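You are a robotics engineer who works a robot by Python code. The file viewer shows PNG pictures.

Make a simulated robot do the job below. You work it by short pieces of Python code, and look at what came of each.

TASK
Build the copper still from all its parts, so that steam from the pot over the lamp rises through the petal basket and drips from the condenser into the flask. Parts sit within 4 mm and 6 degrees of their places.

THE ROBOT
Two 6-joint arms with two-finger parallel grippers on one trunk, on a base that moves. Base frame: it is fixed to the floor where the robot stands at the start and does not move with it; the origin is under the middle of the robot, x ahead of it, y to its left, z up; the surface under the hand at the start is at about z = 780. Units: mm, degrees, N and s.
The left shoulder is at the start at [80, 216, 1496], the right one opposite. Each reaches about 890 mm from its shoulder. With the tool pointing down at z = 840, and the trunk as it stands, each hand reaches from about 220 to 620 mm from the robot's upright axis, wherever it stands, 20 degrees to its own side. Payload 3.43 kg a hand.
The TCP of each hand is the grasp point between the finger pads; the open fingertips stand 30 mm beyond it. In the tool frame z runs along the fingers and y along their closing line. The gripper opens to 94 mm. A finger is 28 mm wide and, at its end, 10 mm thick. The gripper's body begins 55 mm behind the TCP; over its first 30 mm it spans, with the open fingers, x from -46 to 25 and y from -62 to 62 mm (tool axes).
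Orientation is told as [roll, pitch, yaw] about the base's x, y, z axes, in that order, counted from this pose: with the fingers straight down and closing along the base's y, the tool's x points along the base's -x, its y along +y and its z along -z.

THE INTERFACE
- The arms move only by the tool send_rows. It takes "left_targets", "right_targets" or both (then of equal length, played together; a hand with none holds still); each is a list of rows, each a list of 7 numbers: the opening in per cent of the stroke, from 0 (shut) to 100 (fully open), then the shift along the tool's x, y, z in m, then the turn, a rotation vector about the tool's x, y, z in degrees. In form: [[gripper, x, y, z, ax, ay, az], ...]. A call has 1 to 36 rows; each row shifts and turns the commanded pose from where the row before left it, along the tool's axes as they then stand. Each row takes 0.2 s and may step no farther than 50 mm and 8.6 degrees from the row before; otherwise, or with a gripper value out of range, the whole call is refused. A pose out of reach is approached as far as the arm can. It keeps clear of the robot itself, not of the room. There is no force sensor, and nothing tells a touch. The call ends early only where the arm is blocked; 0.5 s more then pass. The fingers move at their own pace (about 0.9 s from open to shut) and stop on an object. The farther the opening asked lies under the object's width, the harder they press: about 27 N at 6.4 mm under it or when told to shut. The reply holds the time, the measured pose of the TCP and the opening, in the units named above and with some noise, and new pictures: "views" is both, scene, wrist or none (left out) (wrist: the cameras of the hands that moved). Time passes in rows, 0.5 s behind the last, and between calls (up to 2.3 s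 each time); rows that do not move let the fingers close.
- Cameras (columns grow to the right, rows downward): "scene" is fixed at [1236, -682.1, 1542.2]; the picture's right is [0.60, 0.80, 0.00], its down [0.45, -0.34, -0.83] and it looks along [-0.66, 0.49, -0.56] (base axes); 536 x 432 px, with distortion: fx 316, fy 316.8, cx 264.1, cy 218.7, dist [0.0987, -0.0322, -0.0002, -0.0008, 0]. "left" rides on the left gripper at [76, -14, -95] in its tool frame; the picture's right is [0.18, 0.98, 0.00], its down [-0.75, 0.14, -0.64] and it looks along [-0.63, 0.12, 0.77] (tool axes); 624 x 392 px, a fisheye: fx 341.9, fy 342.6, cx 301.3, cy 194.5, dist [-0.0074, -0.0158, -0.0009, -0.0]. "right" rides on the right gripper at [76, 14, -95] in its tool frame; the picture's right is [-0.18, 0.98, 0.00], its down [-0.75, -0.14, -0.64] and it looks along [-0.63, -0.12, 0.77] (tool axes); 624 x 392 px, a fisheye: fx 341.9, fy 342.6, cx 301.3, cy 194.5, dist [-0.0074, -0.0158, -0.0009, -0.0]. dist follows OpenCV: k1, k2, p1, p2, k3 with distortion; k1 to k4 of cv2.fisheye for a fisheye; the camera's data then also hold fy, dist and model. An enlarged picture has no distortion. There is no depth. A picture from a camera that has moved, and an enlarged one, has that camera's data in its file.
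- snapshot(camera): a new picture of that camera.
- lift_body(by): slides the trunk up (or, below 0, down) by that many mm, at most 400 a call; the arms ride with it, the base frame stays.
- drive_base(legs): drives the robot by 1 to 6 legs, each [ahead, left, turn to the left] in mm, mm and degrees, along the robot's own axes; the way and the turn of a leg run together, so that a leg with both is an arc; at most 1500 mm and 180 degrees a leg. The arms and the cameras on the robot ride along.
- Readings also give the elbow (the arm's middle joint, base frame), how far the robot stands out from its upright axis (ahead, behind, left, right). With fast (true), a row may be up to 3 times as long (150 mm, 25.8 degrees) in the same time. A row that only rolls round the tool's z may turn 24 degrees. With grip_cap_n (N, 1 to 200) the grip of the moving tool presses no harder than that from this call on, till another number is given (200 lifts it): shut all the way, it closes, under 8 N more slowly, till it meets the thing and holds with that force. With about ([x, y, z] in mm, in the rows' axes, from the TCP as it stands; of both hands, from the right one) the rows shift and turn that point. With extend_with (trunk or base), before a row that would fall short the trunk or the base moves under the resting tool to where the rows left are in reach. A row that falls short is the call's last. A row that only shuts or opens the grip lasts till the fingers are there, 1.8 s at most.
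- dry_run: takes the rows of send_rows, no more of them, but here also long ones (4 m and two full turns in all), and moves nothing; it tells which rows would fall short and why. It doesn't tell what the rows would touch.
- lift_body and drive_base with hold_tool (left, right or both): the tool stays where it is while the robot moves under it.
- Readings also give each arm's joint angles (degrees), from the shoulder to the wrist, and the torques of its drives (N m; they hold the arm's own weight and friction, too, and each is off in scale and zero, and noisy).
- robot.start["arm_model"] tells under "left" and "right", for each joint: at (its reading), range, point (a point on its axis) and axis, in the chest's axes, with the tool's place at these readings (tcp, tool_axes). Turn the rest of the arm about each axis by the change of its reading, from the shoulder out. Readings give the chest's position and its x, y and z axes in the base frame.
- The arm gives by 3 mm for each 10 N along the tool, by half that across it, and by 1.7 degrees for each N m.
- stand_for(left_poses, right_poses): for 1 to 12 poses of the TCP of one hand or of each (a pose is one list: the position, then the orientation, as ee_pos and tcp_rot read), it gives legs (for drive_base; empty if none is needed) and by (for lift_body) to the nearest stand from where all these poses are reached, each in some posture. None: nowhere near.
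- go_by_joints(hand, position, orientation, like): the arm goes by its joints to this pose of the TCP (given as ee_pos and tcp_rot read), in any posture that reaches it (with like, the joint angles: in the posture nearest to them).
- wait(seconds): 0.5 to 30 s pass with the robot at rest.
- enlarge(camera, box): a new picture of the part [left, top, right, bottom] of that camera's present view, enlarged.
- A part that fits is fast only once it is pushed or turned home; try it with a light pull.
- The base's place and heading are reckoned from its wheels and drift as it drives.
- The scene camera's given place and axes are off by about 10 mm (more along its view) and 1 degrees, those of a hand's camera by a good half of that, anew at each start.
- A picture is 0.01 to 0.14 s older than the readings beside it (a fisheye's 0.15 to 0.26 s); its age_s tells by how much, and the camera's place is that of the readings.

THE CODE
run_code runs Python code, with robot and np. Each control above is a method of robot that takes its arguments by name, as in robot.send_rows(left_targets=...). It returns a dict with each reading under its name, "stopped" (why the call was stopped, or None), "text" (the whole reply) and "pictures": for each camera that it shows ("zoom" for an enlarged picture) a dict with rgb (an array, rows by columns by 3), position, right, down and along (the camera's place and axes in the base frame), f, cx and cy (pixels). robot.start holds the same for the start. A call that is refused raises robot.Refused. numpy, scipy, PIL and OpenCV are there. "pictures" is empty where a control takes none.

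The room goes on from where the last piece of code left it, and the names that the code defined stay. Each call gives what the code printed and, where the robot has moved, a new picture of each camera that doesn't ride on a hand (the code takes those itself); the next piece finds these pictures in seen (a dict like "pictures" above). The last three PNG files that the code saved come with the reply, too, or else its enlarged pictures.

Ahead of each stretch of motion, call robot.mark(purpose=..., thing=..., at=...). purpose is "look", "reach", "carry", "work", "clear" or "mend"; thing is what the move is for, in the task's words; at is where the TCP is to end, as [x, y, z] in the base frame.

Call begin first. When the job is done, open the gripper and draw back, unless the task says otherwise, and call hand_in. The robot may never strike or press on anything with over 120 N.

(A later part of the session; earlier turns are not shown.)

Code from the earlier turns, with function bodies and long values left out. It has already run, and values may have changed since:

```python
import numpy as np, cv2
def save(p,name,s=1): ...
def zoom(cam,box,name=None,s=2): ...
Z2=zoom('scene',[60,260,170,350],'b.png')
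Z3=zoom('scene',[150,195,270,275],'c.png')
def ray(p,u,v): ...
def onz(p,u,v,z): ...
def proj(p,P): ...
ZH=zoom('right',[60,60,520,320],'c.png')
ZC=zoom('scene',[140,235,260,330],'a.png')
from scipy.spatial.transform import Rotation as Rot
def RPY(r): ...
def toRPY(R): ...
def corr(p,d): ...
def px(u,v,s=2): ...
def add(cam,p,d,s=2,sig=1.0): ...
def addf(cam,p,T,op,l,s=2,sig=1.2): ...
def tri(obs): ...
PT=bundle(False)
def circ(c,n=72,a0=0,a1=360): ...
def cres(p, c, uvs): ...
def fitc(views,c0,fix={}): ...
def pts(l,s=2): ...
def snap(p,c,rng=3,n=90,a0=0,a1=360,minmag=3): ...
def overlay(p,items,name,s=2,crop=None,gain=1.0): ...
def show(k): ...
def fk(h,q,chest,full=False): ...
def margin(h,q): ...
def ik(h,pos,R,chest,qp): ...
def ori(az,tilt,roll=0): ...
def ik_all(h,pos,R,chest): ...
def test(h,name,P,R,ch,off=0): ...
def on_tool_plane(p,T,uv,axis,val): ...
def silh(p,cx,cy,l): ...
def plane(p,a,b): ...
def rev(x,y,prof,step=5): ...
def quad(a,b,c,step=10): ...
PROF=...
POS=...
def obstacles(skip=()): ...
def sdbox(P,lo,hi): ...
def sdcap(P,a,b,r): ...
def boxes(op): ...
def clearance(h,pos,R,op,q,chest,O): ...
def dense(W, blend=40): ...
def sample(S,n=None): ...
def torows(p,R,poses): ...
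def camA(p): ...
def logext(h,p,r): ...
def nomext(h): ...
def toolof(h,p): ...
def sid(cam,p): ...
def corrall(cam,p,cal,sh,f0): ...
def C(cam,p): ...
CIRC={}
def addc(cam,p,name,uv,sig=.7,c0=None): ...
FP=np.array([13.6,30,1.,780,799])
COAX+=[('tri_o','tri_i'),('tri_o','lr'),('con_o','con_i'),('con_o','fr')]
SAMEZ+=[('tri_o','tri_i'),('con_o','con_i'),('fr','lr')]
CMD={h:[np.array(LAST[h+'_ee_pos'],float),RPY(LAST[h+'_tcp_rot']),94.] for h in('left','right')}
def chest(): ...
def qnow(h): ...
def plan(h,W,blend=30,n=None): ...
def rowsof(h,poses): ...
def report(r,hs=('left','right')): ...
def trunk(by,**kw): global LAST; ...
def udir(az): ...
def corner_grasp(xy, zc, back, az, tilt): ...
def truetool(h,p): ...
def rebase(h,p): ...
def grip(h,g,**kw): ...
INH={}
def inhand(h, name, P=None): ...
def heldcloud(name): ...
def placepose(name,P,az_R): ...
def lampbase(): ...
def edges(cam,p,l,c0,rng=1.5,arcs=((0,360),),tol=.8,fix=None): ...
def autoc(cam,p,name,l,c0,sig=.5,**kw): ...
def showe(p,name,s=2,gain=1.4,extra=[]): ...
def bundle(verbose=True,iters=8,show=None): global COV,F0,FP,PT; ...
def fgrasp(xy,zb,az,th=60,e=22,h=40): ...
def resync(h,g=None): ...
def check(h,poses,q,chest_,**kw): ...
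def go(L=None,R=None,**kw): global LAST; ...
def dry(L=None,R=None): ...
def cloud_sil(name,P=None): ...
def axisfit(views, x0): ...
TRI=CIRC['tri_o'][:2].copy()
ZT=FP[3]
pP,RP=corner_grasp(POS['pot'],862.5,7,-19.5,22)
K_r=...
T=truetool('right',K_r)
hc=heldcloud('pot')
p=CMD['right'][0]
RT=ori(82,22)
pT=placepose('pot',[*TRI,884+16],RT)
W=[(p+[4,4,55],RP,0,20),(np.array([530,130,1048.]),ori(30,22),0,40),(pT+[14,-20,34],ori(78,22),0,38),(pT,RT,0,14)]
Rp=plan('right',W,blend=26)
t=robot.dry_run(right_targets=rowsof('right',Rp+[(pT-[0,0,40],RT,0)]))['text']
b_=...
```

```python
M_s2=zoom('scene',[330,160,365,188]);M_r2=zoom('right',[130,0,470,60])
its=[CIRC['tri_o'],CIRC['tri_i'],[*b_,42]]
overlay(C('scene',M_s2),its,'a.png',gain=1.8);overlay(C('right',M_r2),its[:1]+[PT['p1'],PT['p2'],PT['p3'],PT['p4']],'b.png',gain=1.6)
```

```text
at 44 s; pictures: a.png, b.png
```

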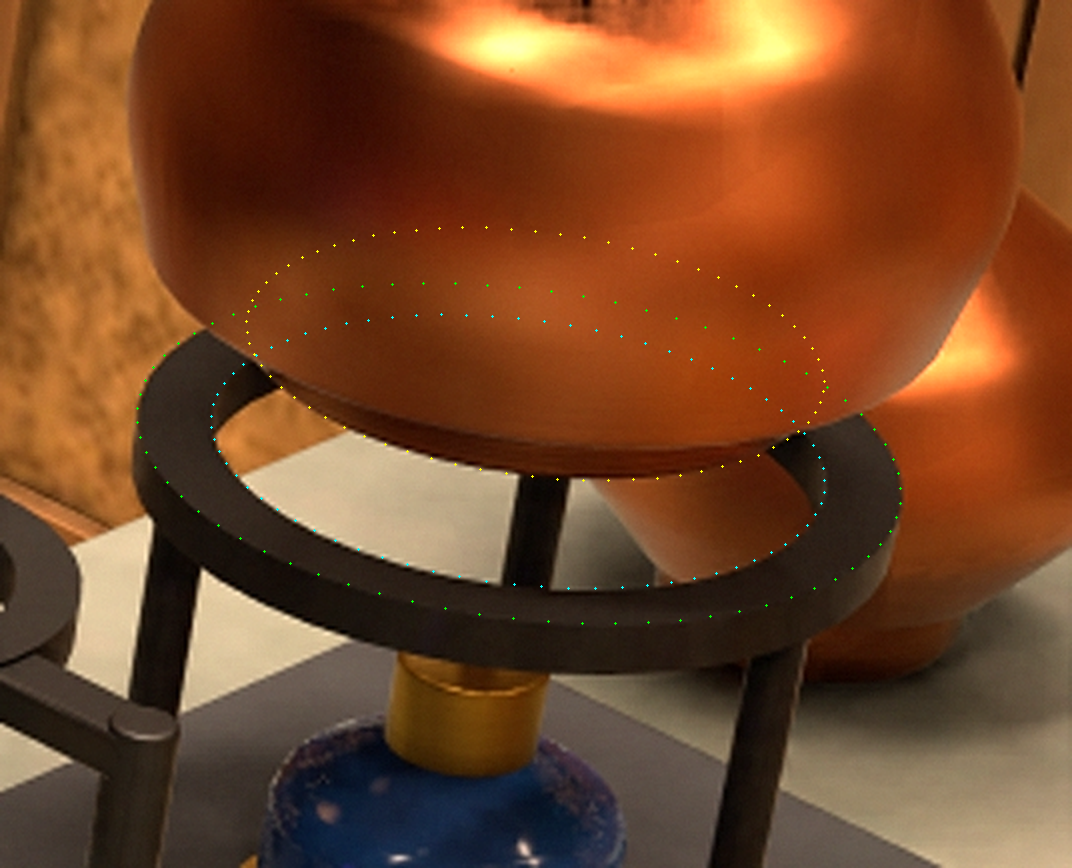

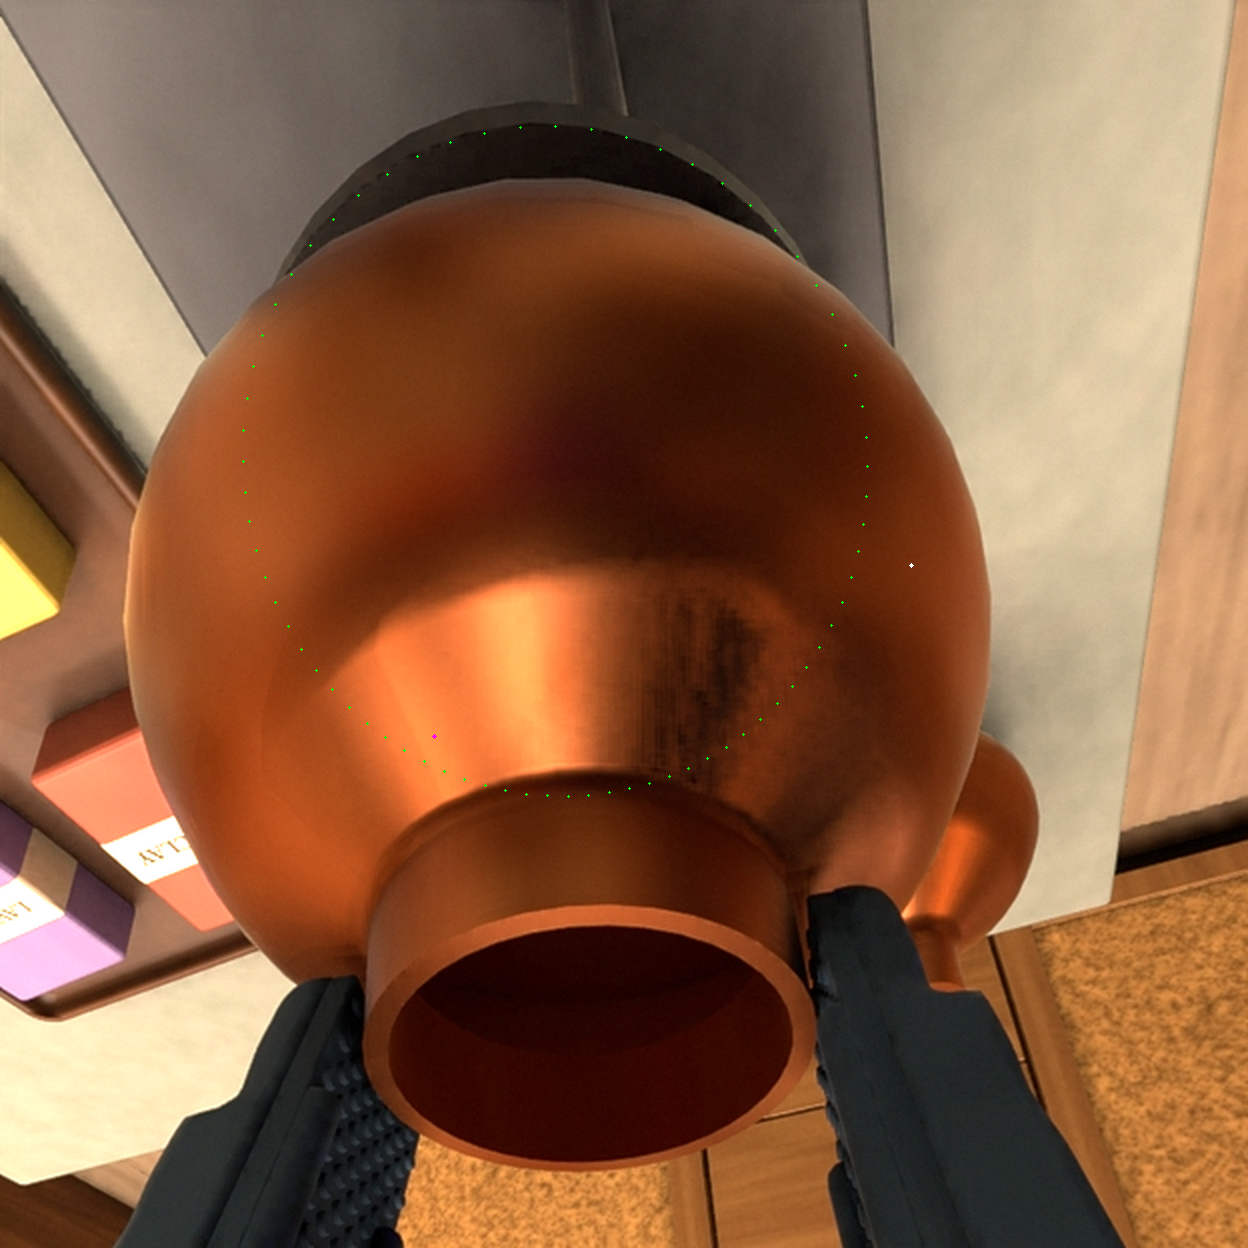

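```python
p,R=CMD['right'][:2]
Rp=plan('right',[(p+[0,0,-17],R,0,9),(p+[0,0,-26.5],R,0,5)],blend=14)
r=go(None,Rp)
N_s=zoom('scene',[320,145,375,195]);N_r=zoom('right',[130,0,470,60])
b_=CMD['right'][0]+CMD['right'][1]@INH['pot'][0]
its=[CIRC['tri_o'],[*b_[:2],b_[2]+100.4,28.9]]
overlay(C('scene',N_s),its,'a.png',gain=1.8);overlay(C('right',N_r),its,'b.png',gain=1.6);print(b_)
```

```text
t 44.8 stopped None
right [425.9 422.9 990.9] err [ 0.7  0.6 -1. ] rot err [-0.1 -0.3 -0. ] open 58.8 q [-54.  26.   0.  88.  10. -94. -25.] tq [-1.01, 20.15, -0.5, 9.07, 0.35, 0.53, 0.0]
chest [45.0, 160.1, 1399.4]
[426.  428.  873.5]
at 45 s; pictures: scene, a.png, b.png
```

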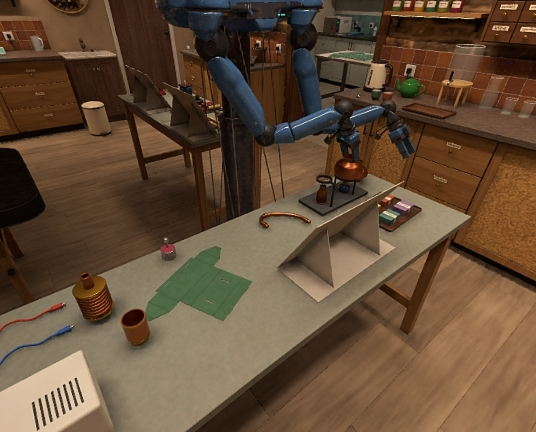

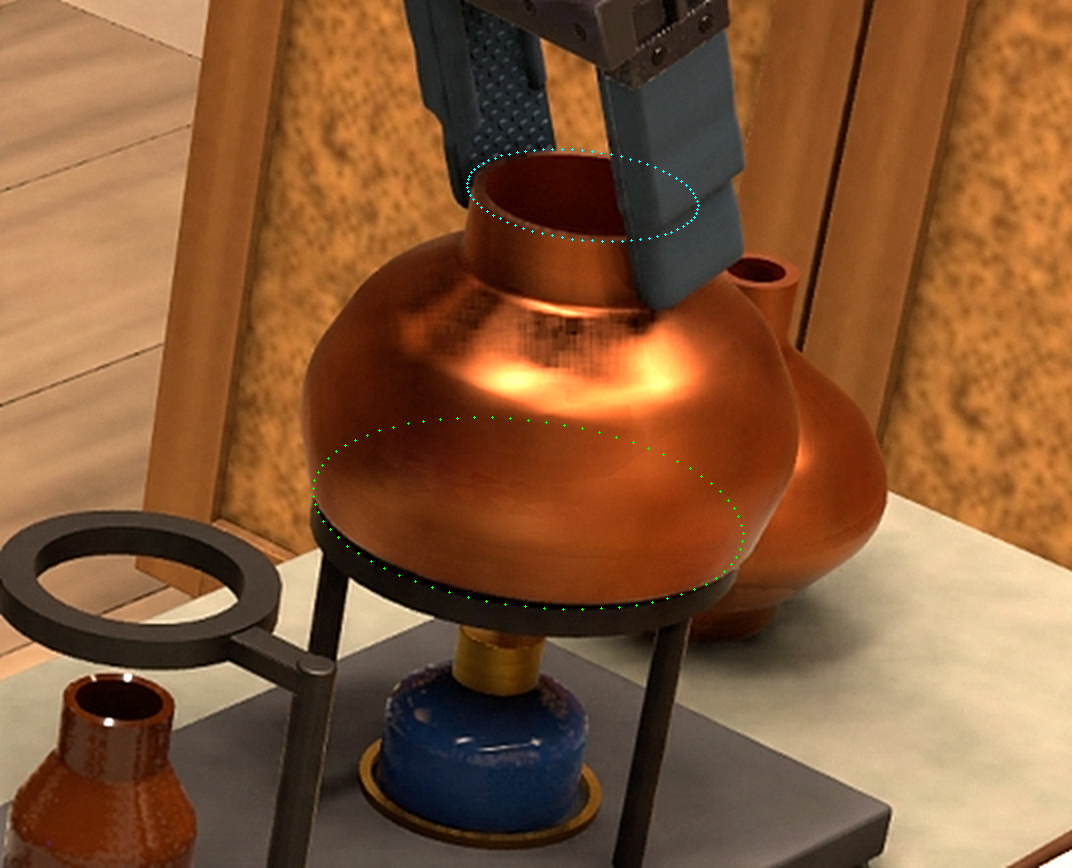

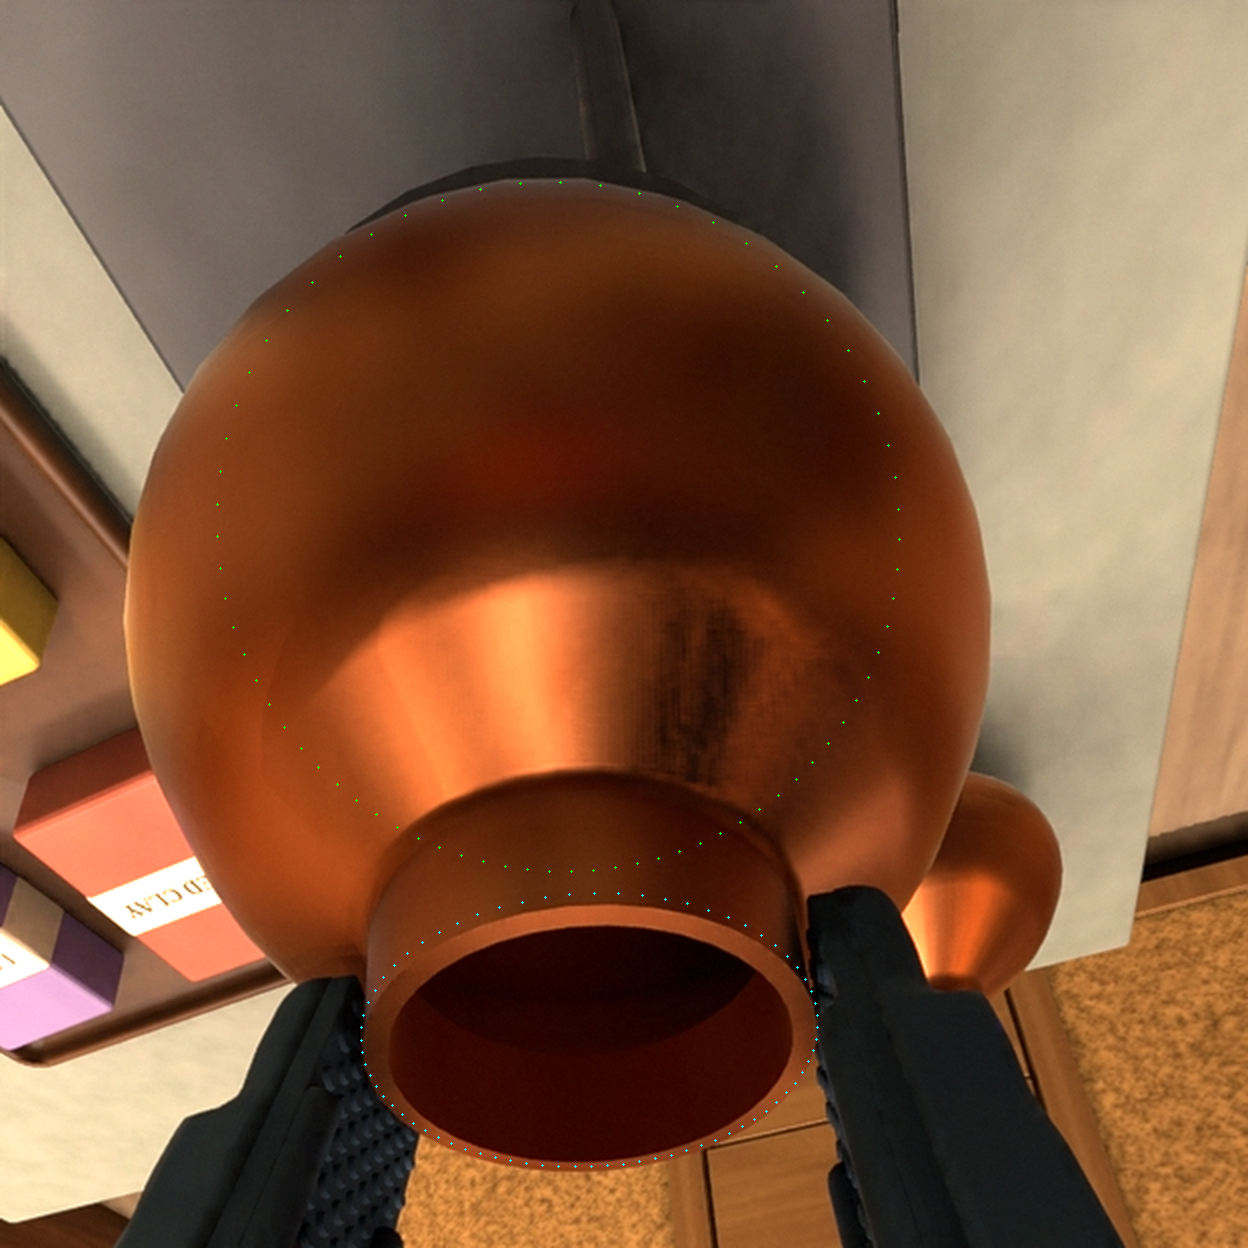

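```python
p,R=CMD['right'][:2]
r=go(None,[(p+[0,0,-1.5],R,0),(p+[0,0,-3],R,0)])
N_s2=zoom('scene',[320,145,375,195]);N_r2=zoom('right',[130,0,470,60],'b.png')
b_=CMD['right'][0]+CMD['right'][1]@INH['pot'][0]
overlay(C('scene',N_s2),[CIRC['tri_o'],[*b_[:2],b_[2]+100.4,28.9]],'a.png',gain=1.8)
def shift(a,b,box):
    A=cv2.cvtColor(a['rgb'].astype(np.uint8),cv2.COLOR_RGB2GRAY).astype(np.float32);B=cv2.cvtColor(b['rgb'].astype(np.uint8),cv2.COLOR_RGB2GRAY).astype(np.float32)
    x0,y0,x1,y1=[int(v/2) for v in box];W=np.eye(2,3,dtype=np.float32);W[:,2]=[x0,y0]
    cc,W=cv2.findTransformECC(A[y0:y1,x0:x1],B,W,cv2.MOTION_TRANSLATION,(3,100,1e-5),None,3);return (W[:,2]-[x0,y0]).round(2),round(cc,3)
print('pot',shift(N_s,N_s2,(290,220,600,480)),'finger',shift(N_s,N_s2,(600,20,760,200)),'px/mm',N_s['f']/1500)
```

```text
t 45.4 stopped None
right [424.9 423.1 990.4] err [-0.3  0.8  1.5] rot err [ 0.3 -0.2  0. ] open 58.8 q [-54.  25.   0.  88.  10. -93. -25.] tq [-0.84, 17.57, -0.5, 7.46, 0.47, 0.23, -0.09]
chest [44.8, 159.7, 1399.5]
pot (array([-0.6,  2.9]), 0.993) finger (array([-1.5,  2.7]), 0.985) px/mm 1.8420666666666665
at 45 s; pictures: scene, b.png, a.png
```

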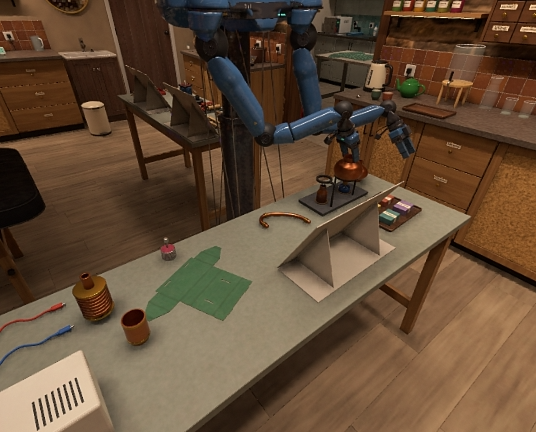

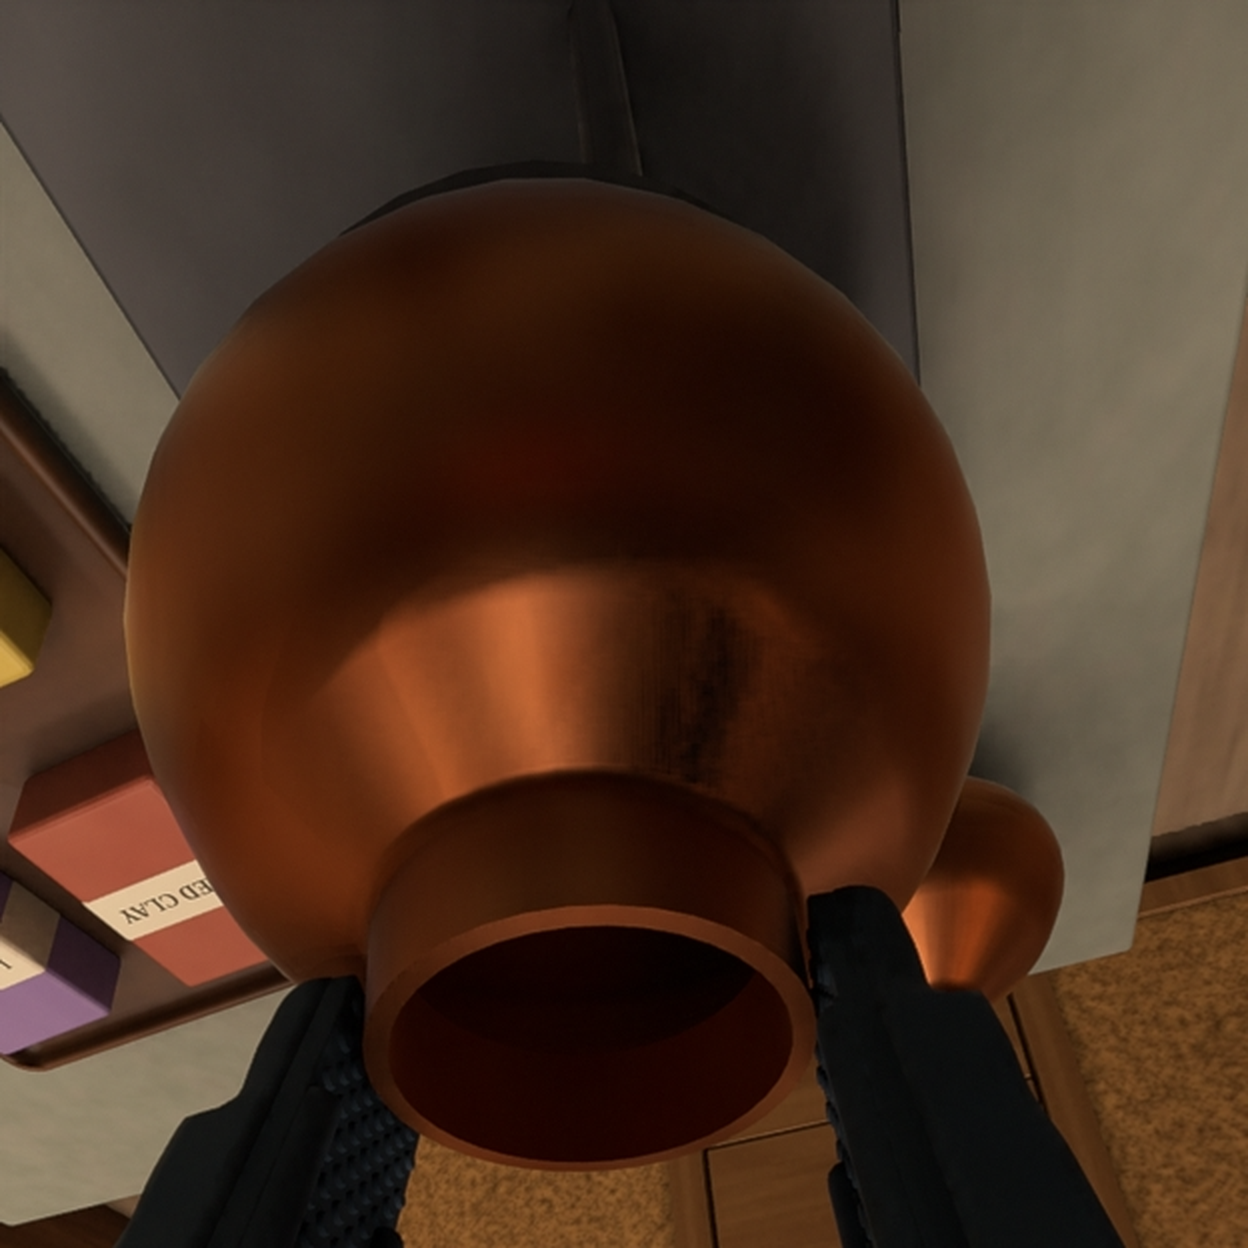

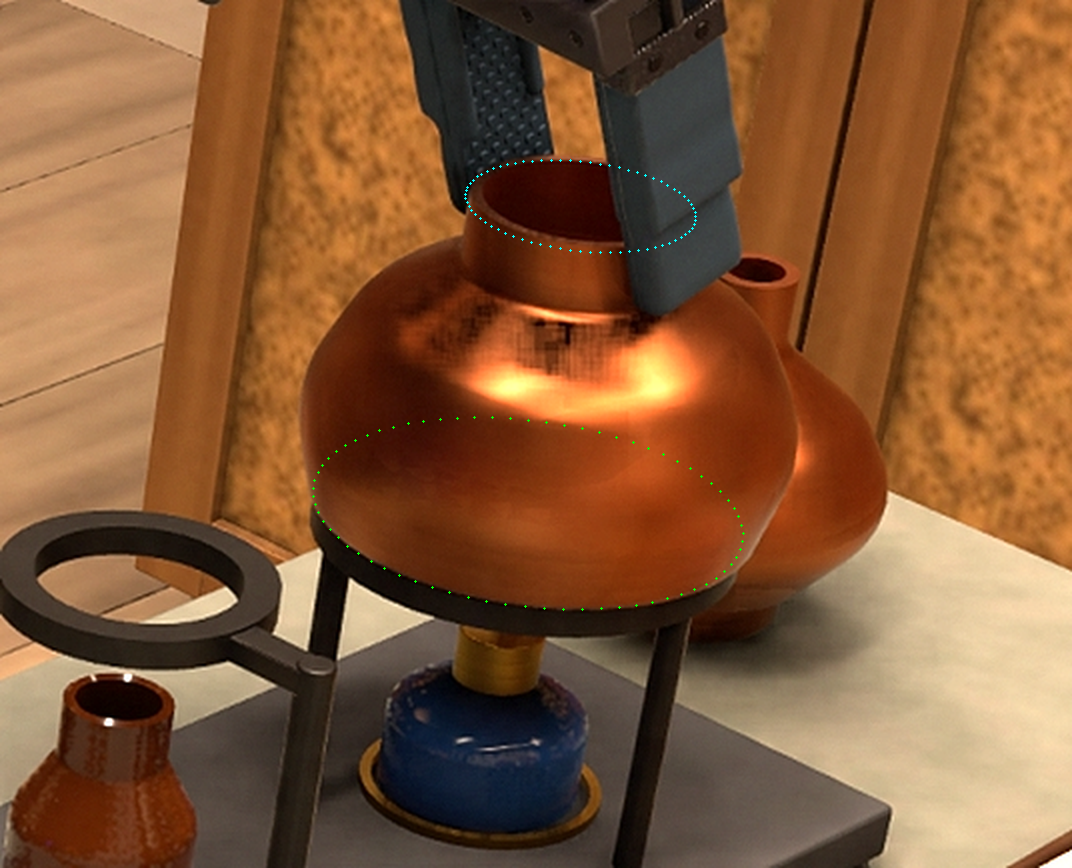

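```python
robot.mark(purpose='clear',thing='pot',at=(CMD['right'][0]+[0,-20,50]).round().tolist())
r=grip('right',76)
O_r=zoom('right',[130,0,470,60],'a.png')
POS['pot']=[*TRI,872]
kn=PT['knob'];print(kn)
z3=C('scene',Z3);zh=C('right',ZH)
print('knob silh',silh(z3,*kn[:2],[(117,465),(158,462),(122,497),(162,492),(141,520),(156,518)]))
print('knob bottom',fitc([(z3,pts([(125,498),(142,504),(158,497)]))],[*kn[:2],846,7.5],{0:kn[0],1:kn[1],3:7.5}))
print('bas rim',fitc([(z3,pts([(91,556),(156,513),(221,546),(156,592)])),(zh,pts([(182,180),(235,122),(336,225),(290,290)]))],[348,-421,820,24]))
print('bas bottom',fitc([(z3,pts([(108,645),(135,661),(175,663),(215,648)]))],[*kn[:2],780,24],{0:kn[0],1:kn[1],3:24.3}))
z2=C('scene',Z2)
print('col bot',fitc([(z2,pts([(690,810),(745,823),(800,806),(840,770)]))],[610,-615,ZT,25],{2:ZT+.5}))
for z in (858,861,864):print('col top',fitc([(z2,pts([(583,585),(730,471),(815,530),(670,651)]))],[610,-615,z,30],{2:z}))
```

```text
t 46.3 stopped None
right [424.  422.5 989.8] err [-1.2  0.2  0.9] rot err [ 0.1 -0.4 -0.1] open 75.8 q [-54.  25.   0.  88.  10. -93. -25.] tq [-0.33, 18.37, -0.48, 7.3, 0.29, 0.34, -0.02]
chest [44.7, 159.9, 1399.4]
[ 348.1 -421.9  862.4]
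knob silh [(6.7, 863.6), (8.2, 861.0), (7.4, 848.1), (7.5, 846.4), (2.3, 835.1), (3.3, 834.5)]
knob bottom (array([ 348.1, -421.9,  848.4,    7.5]), 0.2349904377763932)
bas rim (array([ 348.8, -421.7,  818.6,   24.7]), 0.05801721231093042)
bas bottom (array([ 348.1, -421.9,  780.4,   24.3]), 0.7615489035138029)
col bot (array([ 609.1, -617.8,  779.3,   25.2]), 0.11650797770386931)
col top (array([ 606.5, -617.7,  858. ,   29.6]), 0.03275627496024472)
col top (array([ 609.2, -618. ,  861. ,   29.5]), 0.0327562751452799)
col top (array([ 612. , -618.3,  864. ,   29.4]), 0.03275627009696582)
at 46 s; pictures: scene, a.png
```

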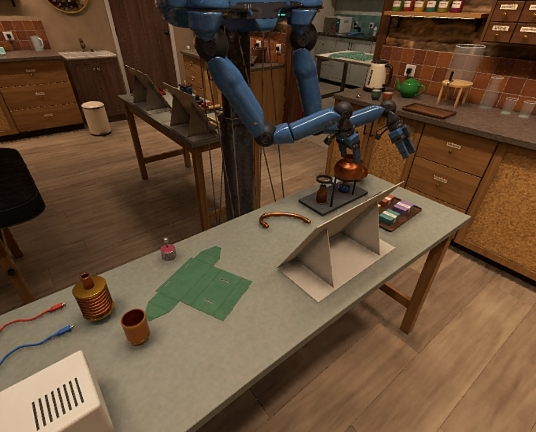

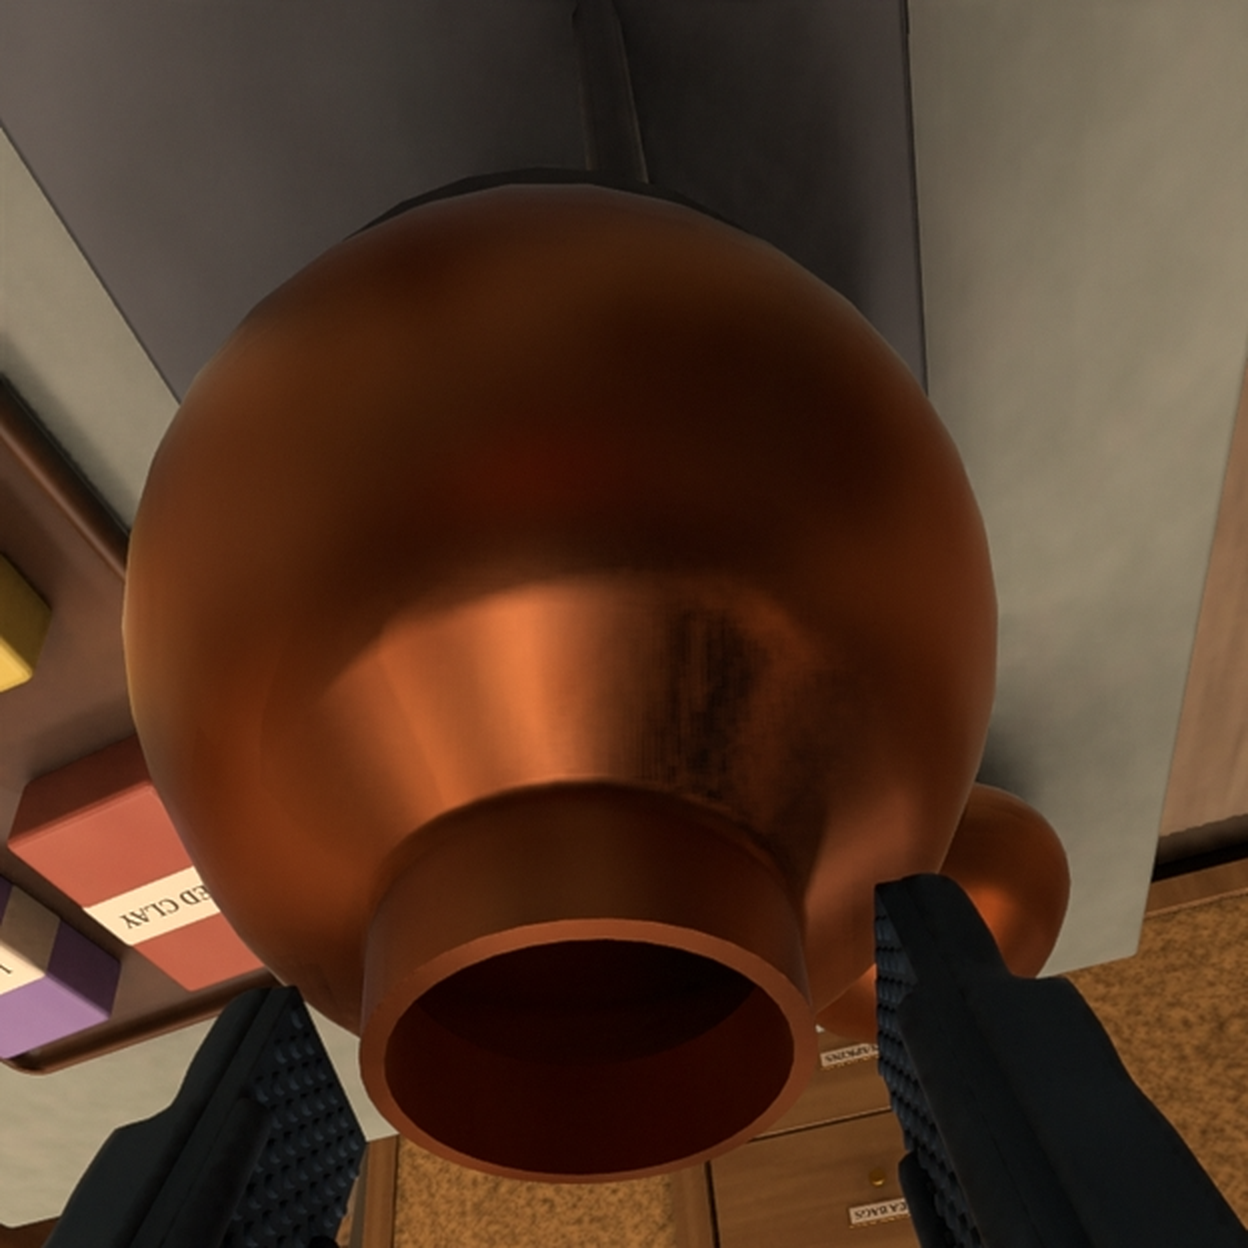

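```python
POS['bas']=[348.4,-421.8,ZT];POS['col']=[609.2,-618,ZT];POS['con']=[459.5,-678.5,ZT]
PROF['bas']=[(24.7,0),(24.7,39.6),(3,39.6),(3,69.5),(7.5,69.5),(7.5,83.5),(0,83.5)];PROF['col']=[(25,0),(25,14),(30,14),(30,82),(26,82)]
pB,RB=corner_grasp(POS['bas'],848.3,2.5,-56,38);DZ=90
pre=pB-RB[:,2]*28+[0,0,14]
p,R=CMD['right'][:2]
W=[(p+[4,-14,42],R,76,22),(np.array([530,150,1045.]),ori(36,26),60,42),(np.array([480,-200,1010.]),ori(-22,32),45,42),(pre+[0,0,DZ],RB,36,38)]
Rp=plan('right',W,blend=26)
q=check('right',Rp,qnow('right'),chest())
check('right',[(pre,RB,36),(pB,RB,34)],q,chest()-[0,0,DZ]);check('left',[(CMD['left'][0]-[0,0,DZ],CMD['left'][1],60)],qnow('left'),chest()-[0,0,DZ],thr=60)
t=robot.dry_run(right_targets=rowsof('right',Rp))['text'];print(t)
if t.startswith('every row'):
    robot.mark(purpose='reach',thing='petal basket',at=pB.round().tolist())
    r=go(None,Rp)
    P_r0=zoom('right',[60,10,560,300],'c.png')
    r=trunk(-DZ)
    P_r=zoom('right',[150,10,470,290]);P_s=zoom('scene',[320,140,375,195],'b.png')
    overlay(C('right',P_r),cloud_sil('bas'),'a.png',gain=1.3)
```

```text
right 25 rows; joint margin 10 (8, array([ -26.,   10.,    0.,  120.,    5., -105.,   -9.])) max step 6 end q [ 60.  -8.   0. 129.   2. -83.  -3.] 
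    {'pot': (7.8, 'tip+', 0)}
    mast dist (191, 0, 'upper')
right 2 rows; joint margin 18 (0, array([ 60.,  -8.,   0., 129.,   2., -83.,  -3.])) max step 7 end q [ 60.  -8.   0. 122.   2. -76.  -3.] 
    {'bas': (9.5, 'tip+', 1)}
    mast dist (215, 0, 'fore')
left 1 rows; joint margin 37 (0, array([ 46.,   9.,   0., 104.,  22., -78., -32.])) max step 0 end q [ 46.   9.   0. 104.  22. -78. -32.] 
    {'head': (33.7, 'cam', 0)}
    mast dist (230, 0, 'upper')
every row is in reach
t 52.0 stopped None
right [ 331.5 -400.2 1003.6] err [-1.6 -1.1 -2.8] rot err [ 0.  -0.4 -0.2] open 35.5 q [ 60.  -8.   0. 129.   3. -82.  -3.] tq [0.17, 6.62, -0.6, 7.29, 0.23, 0.59, -0.02]
chest [44.7, 159.8, 1399.4]
t 53.7 stopped None
left [531.1 690.7 884.8] err [ 1.1  0.7 -0.2] rot err [-0.1 -0.1 -0.1] open 60.8 q [ 46.   9.   0. 103.  22. -78. -32.] tq [-0.72, 10.92, -0.58, 5.12, 0.52, 0.85, -0.29]
right [ 331.7 -399.4  914.3] err [-1.4 -0.3 -2.1] rot err [ 0.  -0.4 -0.2] open 35.5 q [ 60.  -8.   0. 129.   3. -82.  -3.] tq [-0.67, 6.64, -0.53, 7.36, 0.17, 0.59, -0.05]
chest [43.7, 160.4, 1312.5]
at 54 s; pictures: scene, c.png, b.png, a.png
```

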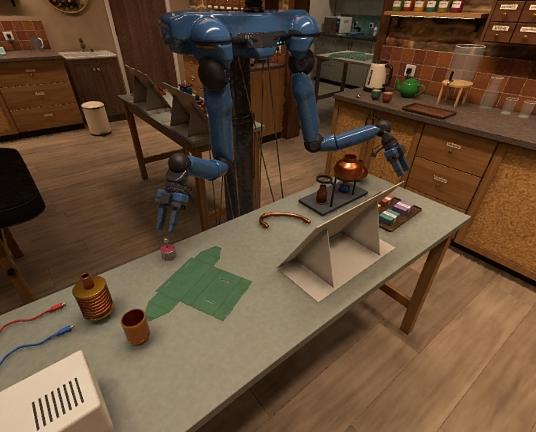

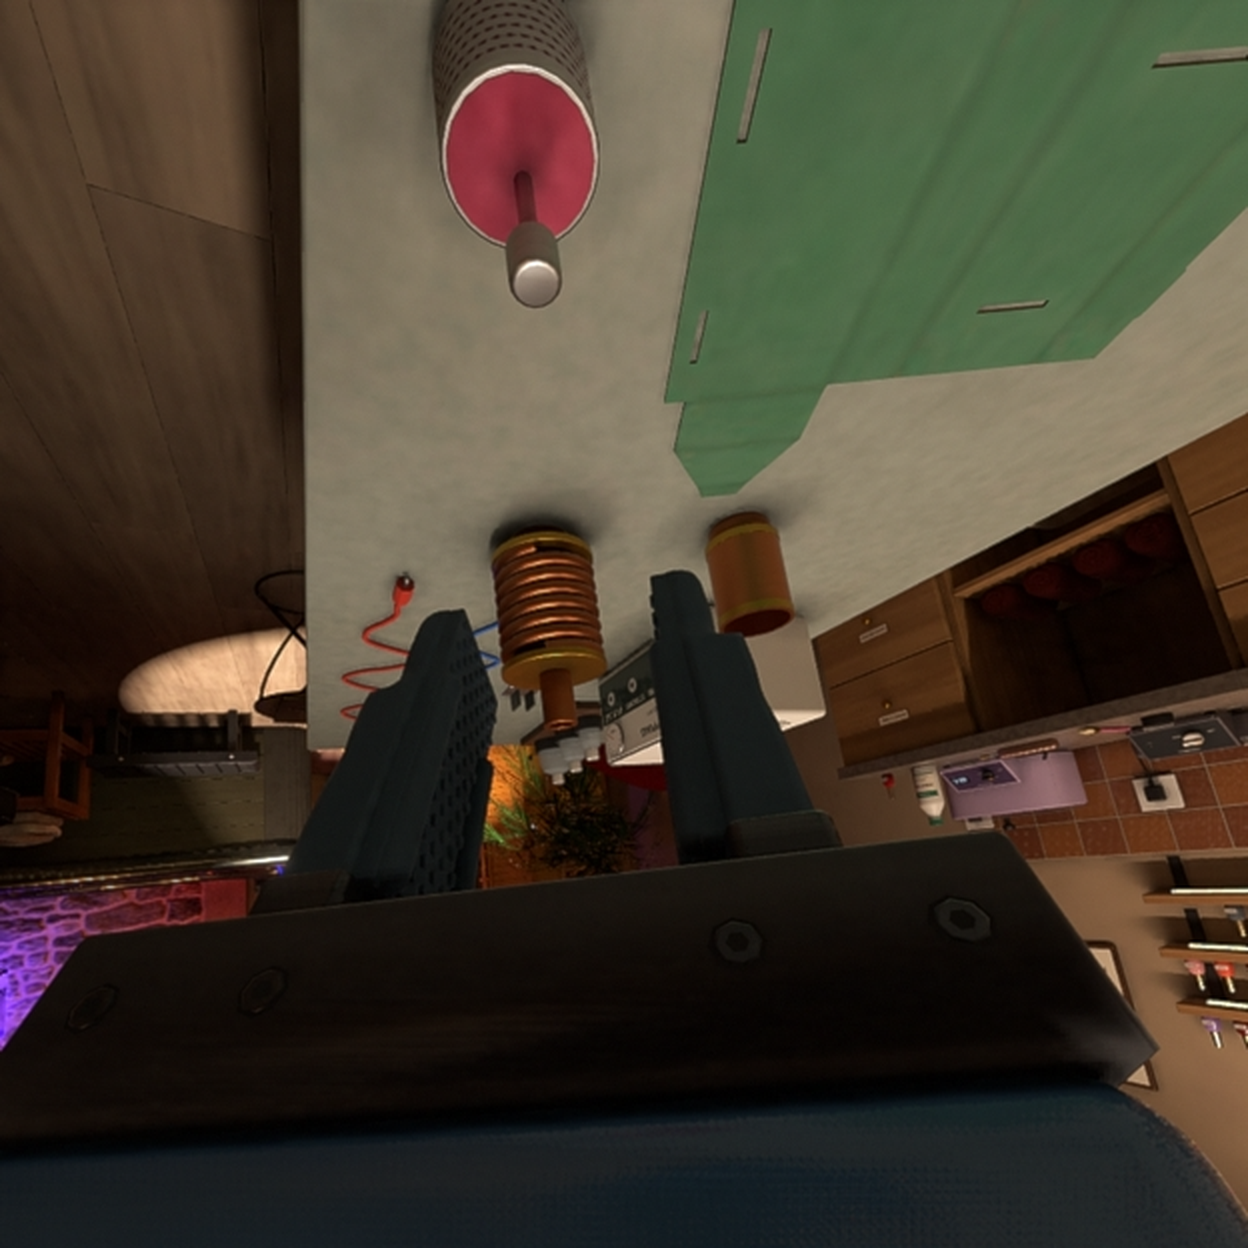

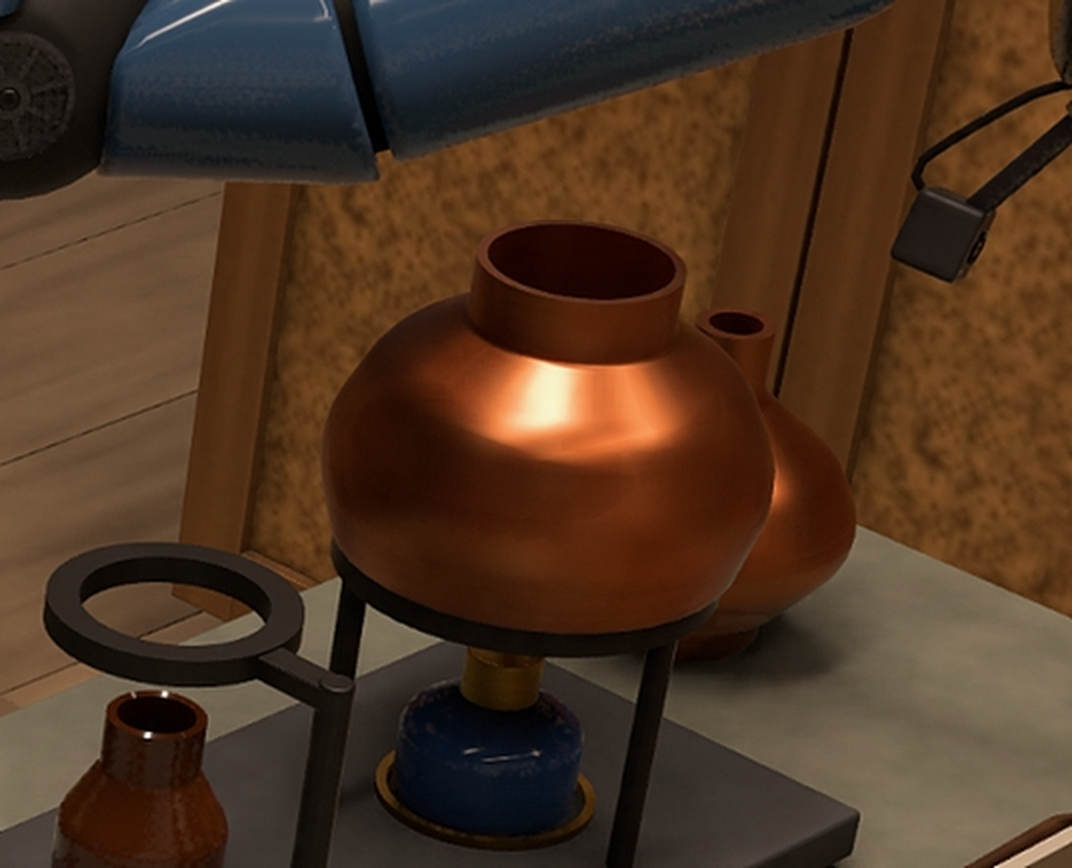

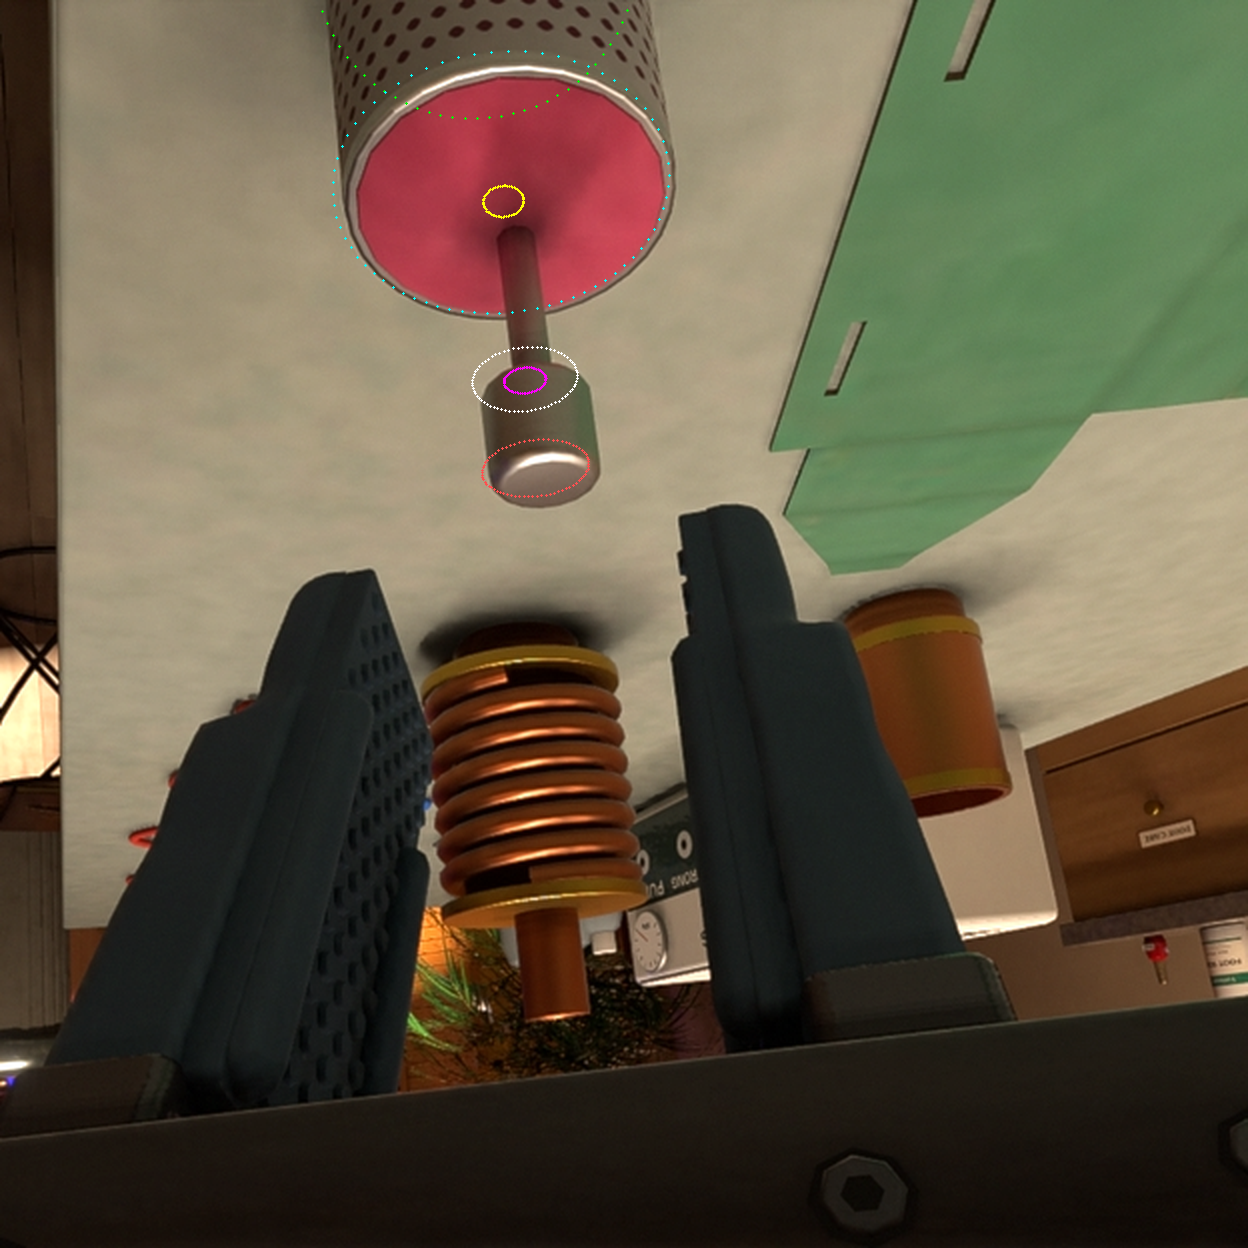

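```python
add('right',P_r,dict(knob=(544,479),cI=(770,449),cJ=(784,513),cK=(1091,414),cL=(1029,490),cM=(901,568)),sig=1)
add('right',P_r0,dict(knob=(535,284),cI=(665,402),cJ=(673,451),cK=(827,385),cH=(1096,357),cL=(800,440),cM=(736,493)),sig=.8)
add('scene',ZC,dict(cL=(265,690),cM=(90,772)))
b0=[348.8,-421.7,818.6,24.7]
autoc('right',P_r,'bas',[(343,200),(520,66),(676,180),(490,318)],b0,sig=1,arcs=((-150,40),))
autoc('scene',Z3,'bas',[(91,556),(156,513),(221,546),(156,592)],b0,sig=.7,arcs=((70,250),),rng=1)
autoc('right',ZH,'bas',[(182,180),(235,122),(336,225),(290,290)],b0,sig=.7,arcs=((-200,-20),),rng=1)
c0=[426,428,972.4,28.9]
autoc('scene',P_s,'p2o',[(474,255),(570,220),(687,268),(590,306)],c0,sig=.5,arcs=((40,220),))
autoc('scene',P_s,'p2i',[(487,256),(572,224),(676,267),(590,300)],c0,sig=.5)
autoc('right',O_r,'p2o',[(361,1062),(600,919),(818,1045),(590,1184)],c0,sig=.8)
autoc('right',O_r,'p2i',[(385,1062),(600,939),(794,1048),(590,1175)],c0,sig=.8)
add('right',O_r,dict(tc=(12,1226)),sig=1.5);add('right',M_r2,dict(tc=(20,1184)),sig=1.5)
autoc('right',M_r2,'tri_o',[(310,243),(400,165),(540,124),(680,160),(775,228)],CIRC['tri_o'],sig=1,arcs=((200,320),))
COAX.append(('p2o','p2i'));SAMEZ.append(('p2o','p2i'))
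bundle(True,show=['bas','p2o','p2i','tri_o','con_o'])
T=truetool('right',P_r);print(T[0],T[0]-CMD['right'][0],np.degrees(Rot.from_matrix(T[1]@CMD['right'][1].T).as_rotvec()))
```

```text
right bas [ 350.2 -422.8  818.6   24.7] 28
scene bas [ 349.3 -421.8  818.6   24.6] 28
right bas [ 349.  -422.7  818.6   23.6] 20
scene p2o [429.1 425.3 972.4  29.8] 18
scene p2i [427.  428.2 972.4  25.9] 60
right p2o [426.5 430.1 972.4  29.7] 56
right p2i [426.6 430.2 972.4  26.6] 60
right tri_o [426.1 427.  884.   55.3] 10
{'scene': array([-0.22,  1.08,  0.05,  0.42, -0.62, -7.07]), 'left': array([-0.96, -0.02,  0.23,  1.89, -3.84, -2.74]), 'right': array([-0.34,  0.3 , -0.06,  4.18,  0.13,  7.47])} FP [ 13.7   30.14   0.9  778.99 798.37] F0 [ 0.48 -0.69  0.03]
big [(('scene', 'p2o'), 2.6), ('sh', 2.5)]
  shot ('left', np.float64(286.8), np.float64(272.6), np.float64(838.4)) [ 0.04 -0.07 -0.02 -1.51 -0.98 -0.08]
  shot ('left', np.float64(313.3), np.float64(463.9), np.float64(1009.8)) [ 0.08  0.09 -0.04  1.75 -0.05 -0.46]
  shot ('left', np.float64(314.6), np.float64(399.2), np.float64(941.1)) [-0.04  0.01 -0.   -0.72  2.26 -0.79]
  shot ('left', np.float64(363.1), np.float64(688.6), np.float64(840.9)) [-0.16  0.02  0.02 -0.27  1.88  0.15]
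  shot ('left', np.float64(558.7), np.float64(154.3), np.float64(1227.4)) [-0.08 -0.02  0.03  0.72 -0.41  0.69]
  shot ('left', np.float64(602.6), np.float64(316.9), np.float64(1225.8)) [-0.08 -0.21  0.06 -2.    0.95 -0.61]
  shot ('left', np.float64(692.0), np.float64(508.5), np.float64(963.4)) [-0.01 -0.02  0.01  0.12  0.01  0.03]
  shot ('right', np.float64(278.7), np.float64(-293.1), np.float64(1032.7)) [-0.   -0.08 -0.03 -0.78 -0.34  0.04]
  shot ('right', np.float64(279.0), np.float64(-293.9), np.float64(942.5)) [-0.01  0.03  0.06  0.11 -0.31 -0.18]
  shot ('right', np.float64(322.5), np.float64(-282.7), np.float64(1103.4)) [ 0.06  0.05 -0.03  0.26 -0.1  -0.29]
  shot ('right', np.float64(343.0), np.float64(-117.3), np.float64(1000.3)) [-0.06  0.03 -0.    0.86 -0.05  0.9 ]
  shot ('right', np.float64(353.3), np.float64(-121.5), np.float64(957.1)) [ 0.02 -0.01  0.05  0.5   0.01 -0.82]
  shot ('right', np.float64(366.5), np.float64(-120.4), np.float64(1104.6)) [ 0.13 -0.04  0.11 -3.47 -0.31  2.1 ]
  shot ('right', np.float64(395.3), np.float64(318.8), np.float64(1049.3)) [ 0.03 -0.02 -0.02 -0.81 -1.02  0.81]
  shot ('right', np.float64(396.2), np.float64(317.7), np.float64(1078.4)) [-0.01  0.03  0.01  0.58  0.34 -0.23]
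{'bd': array([ 767.6,  273.9, 1043.4]), 'fl': array([543.1, 664.9, 857.7]), 'knob': array([ 349.6, -421.9,  863.2]), 'p1': array([354.5, 203.3, 798.3]), 'p2': array([503.5, 205.1, 798.4]), 'p3': array([499. , 513.2, 798.4]), 'p4': array([350.4, 510.7, 798.4]), 'post': array([485.5, 273.6, 913.1]), 'sA': array([713.2, 401.3, 808.5]), 'sB': array([709.9, 418.8, 813.5]), 'tc': array([870.4, 712.3, 778.6]), 'wick': array([810.4, 553.4, 836.3])}
bas [ 350.2 -421.9  819.1   24.3] [0.7 0.7 0.8 0.2]
con_o [427.7 273.  913.9  35. ] [0.6 0.4 0.6 0.1]
p2i [426.8 428.2 972.4  26. ] [0.6 0.9 0.7 0.1]
p2o [426.8 428.2 972.2  29.1] [0.6 0.9 0.7 0.1]
tri_o [425.8 427.9 884.4  55.9] [0.6 0.4 0.6 0.1]
[ 333.5 -400.   914.3] [ 0.5 -0.9 -2.2] [ 0.1 -0.3 -0.2]
at 54 s; pictures: none, as the robot has not moved
```

```python
ZT=FP[3];ZP=FP[4]
CMD['right'][0]=T[0].copy();CMD['right'][1]=T[1].copy()
POS['bas']=[349.8,-421.9,ZT]
pB,RB=corner_grasp(POS['bas'],848.8,3,-56,38)
Rp=plan('right',[(pB,RB,32,12)],blend=20)
r=go(None,Rp)
Q_r0=zoom('right',[190,0,420,200]);overlay(C('right',Q_r0),cloud_sil('bas'),'a.png',gain=1.3)
r=grip('right',0)
Q_r=zoom('right',[190,0,420,200],'b.png');Q_s=zoom('scene',[140,205,200,268],'c.png')
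```

```text
t 55.1 stopped None
right [ 341.9 -413.7  879.7] err [-1.9 -0.6 -1.2] rot err [ 0.1 -0.2  0.3] open 32.7 q [ 60.  -8.   0. 122.   3. -76.  -4.] tq [-0.57, 7.17, -0.58, 8.14, 0.16, 0.52, 0.03]
chest [43.9, 160.5, 1312.4]
t 56.1 stopped None
right [ 342.  -413.6  879.5] err [-1.8 -0.5 -1.4] rot err [ 0.1 -0.2  0.3] open 15.0 q [ 60.  -8.   0. 122.   3. -76.  -4.] tq [-0.37, 7.74, -0.51, 7.84, 0.18, 0.52, -0.02]
chest [44.0, 160.5, 1312.4]
at 56 s; pictures: scene, a.png, b.png, c.png
```

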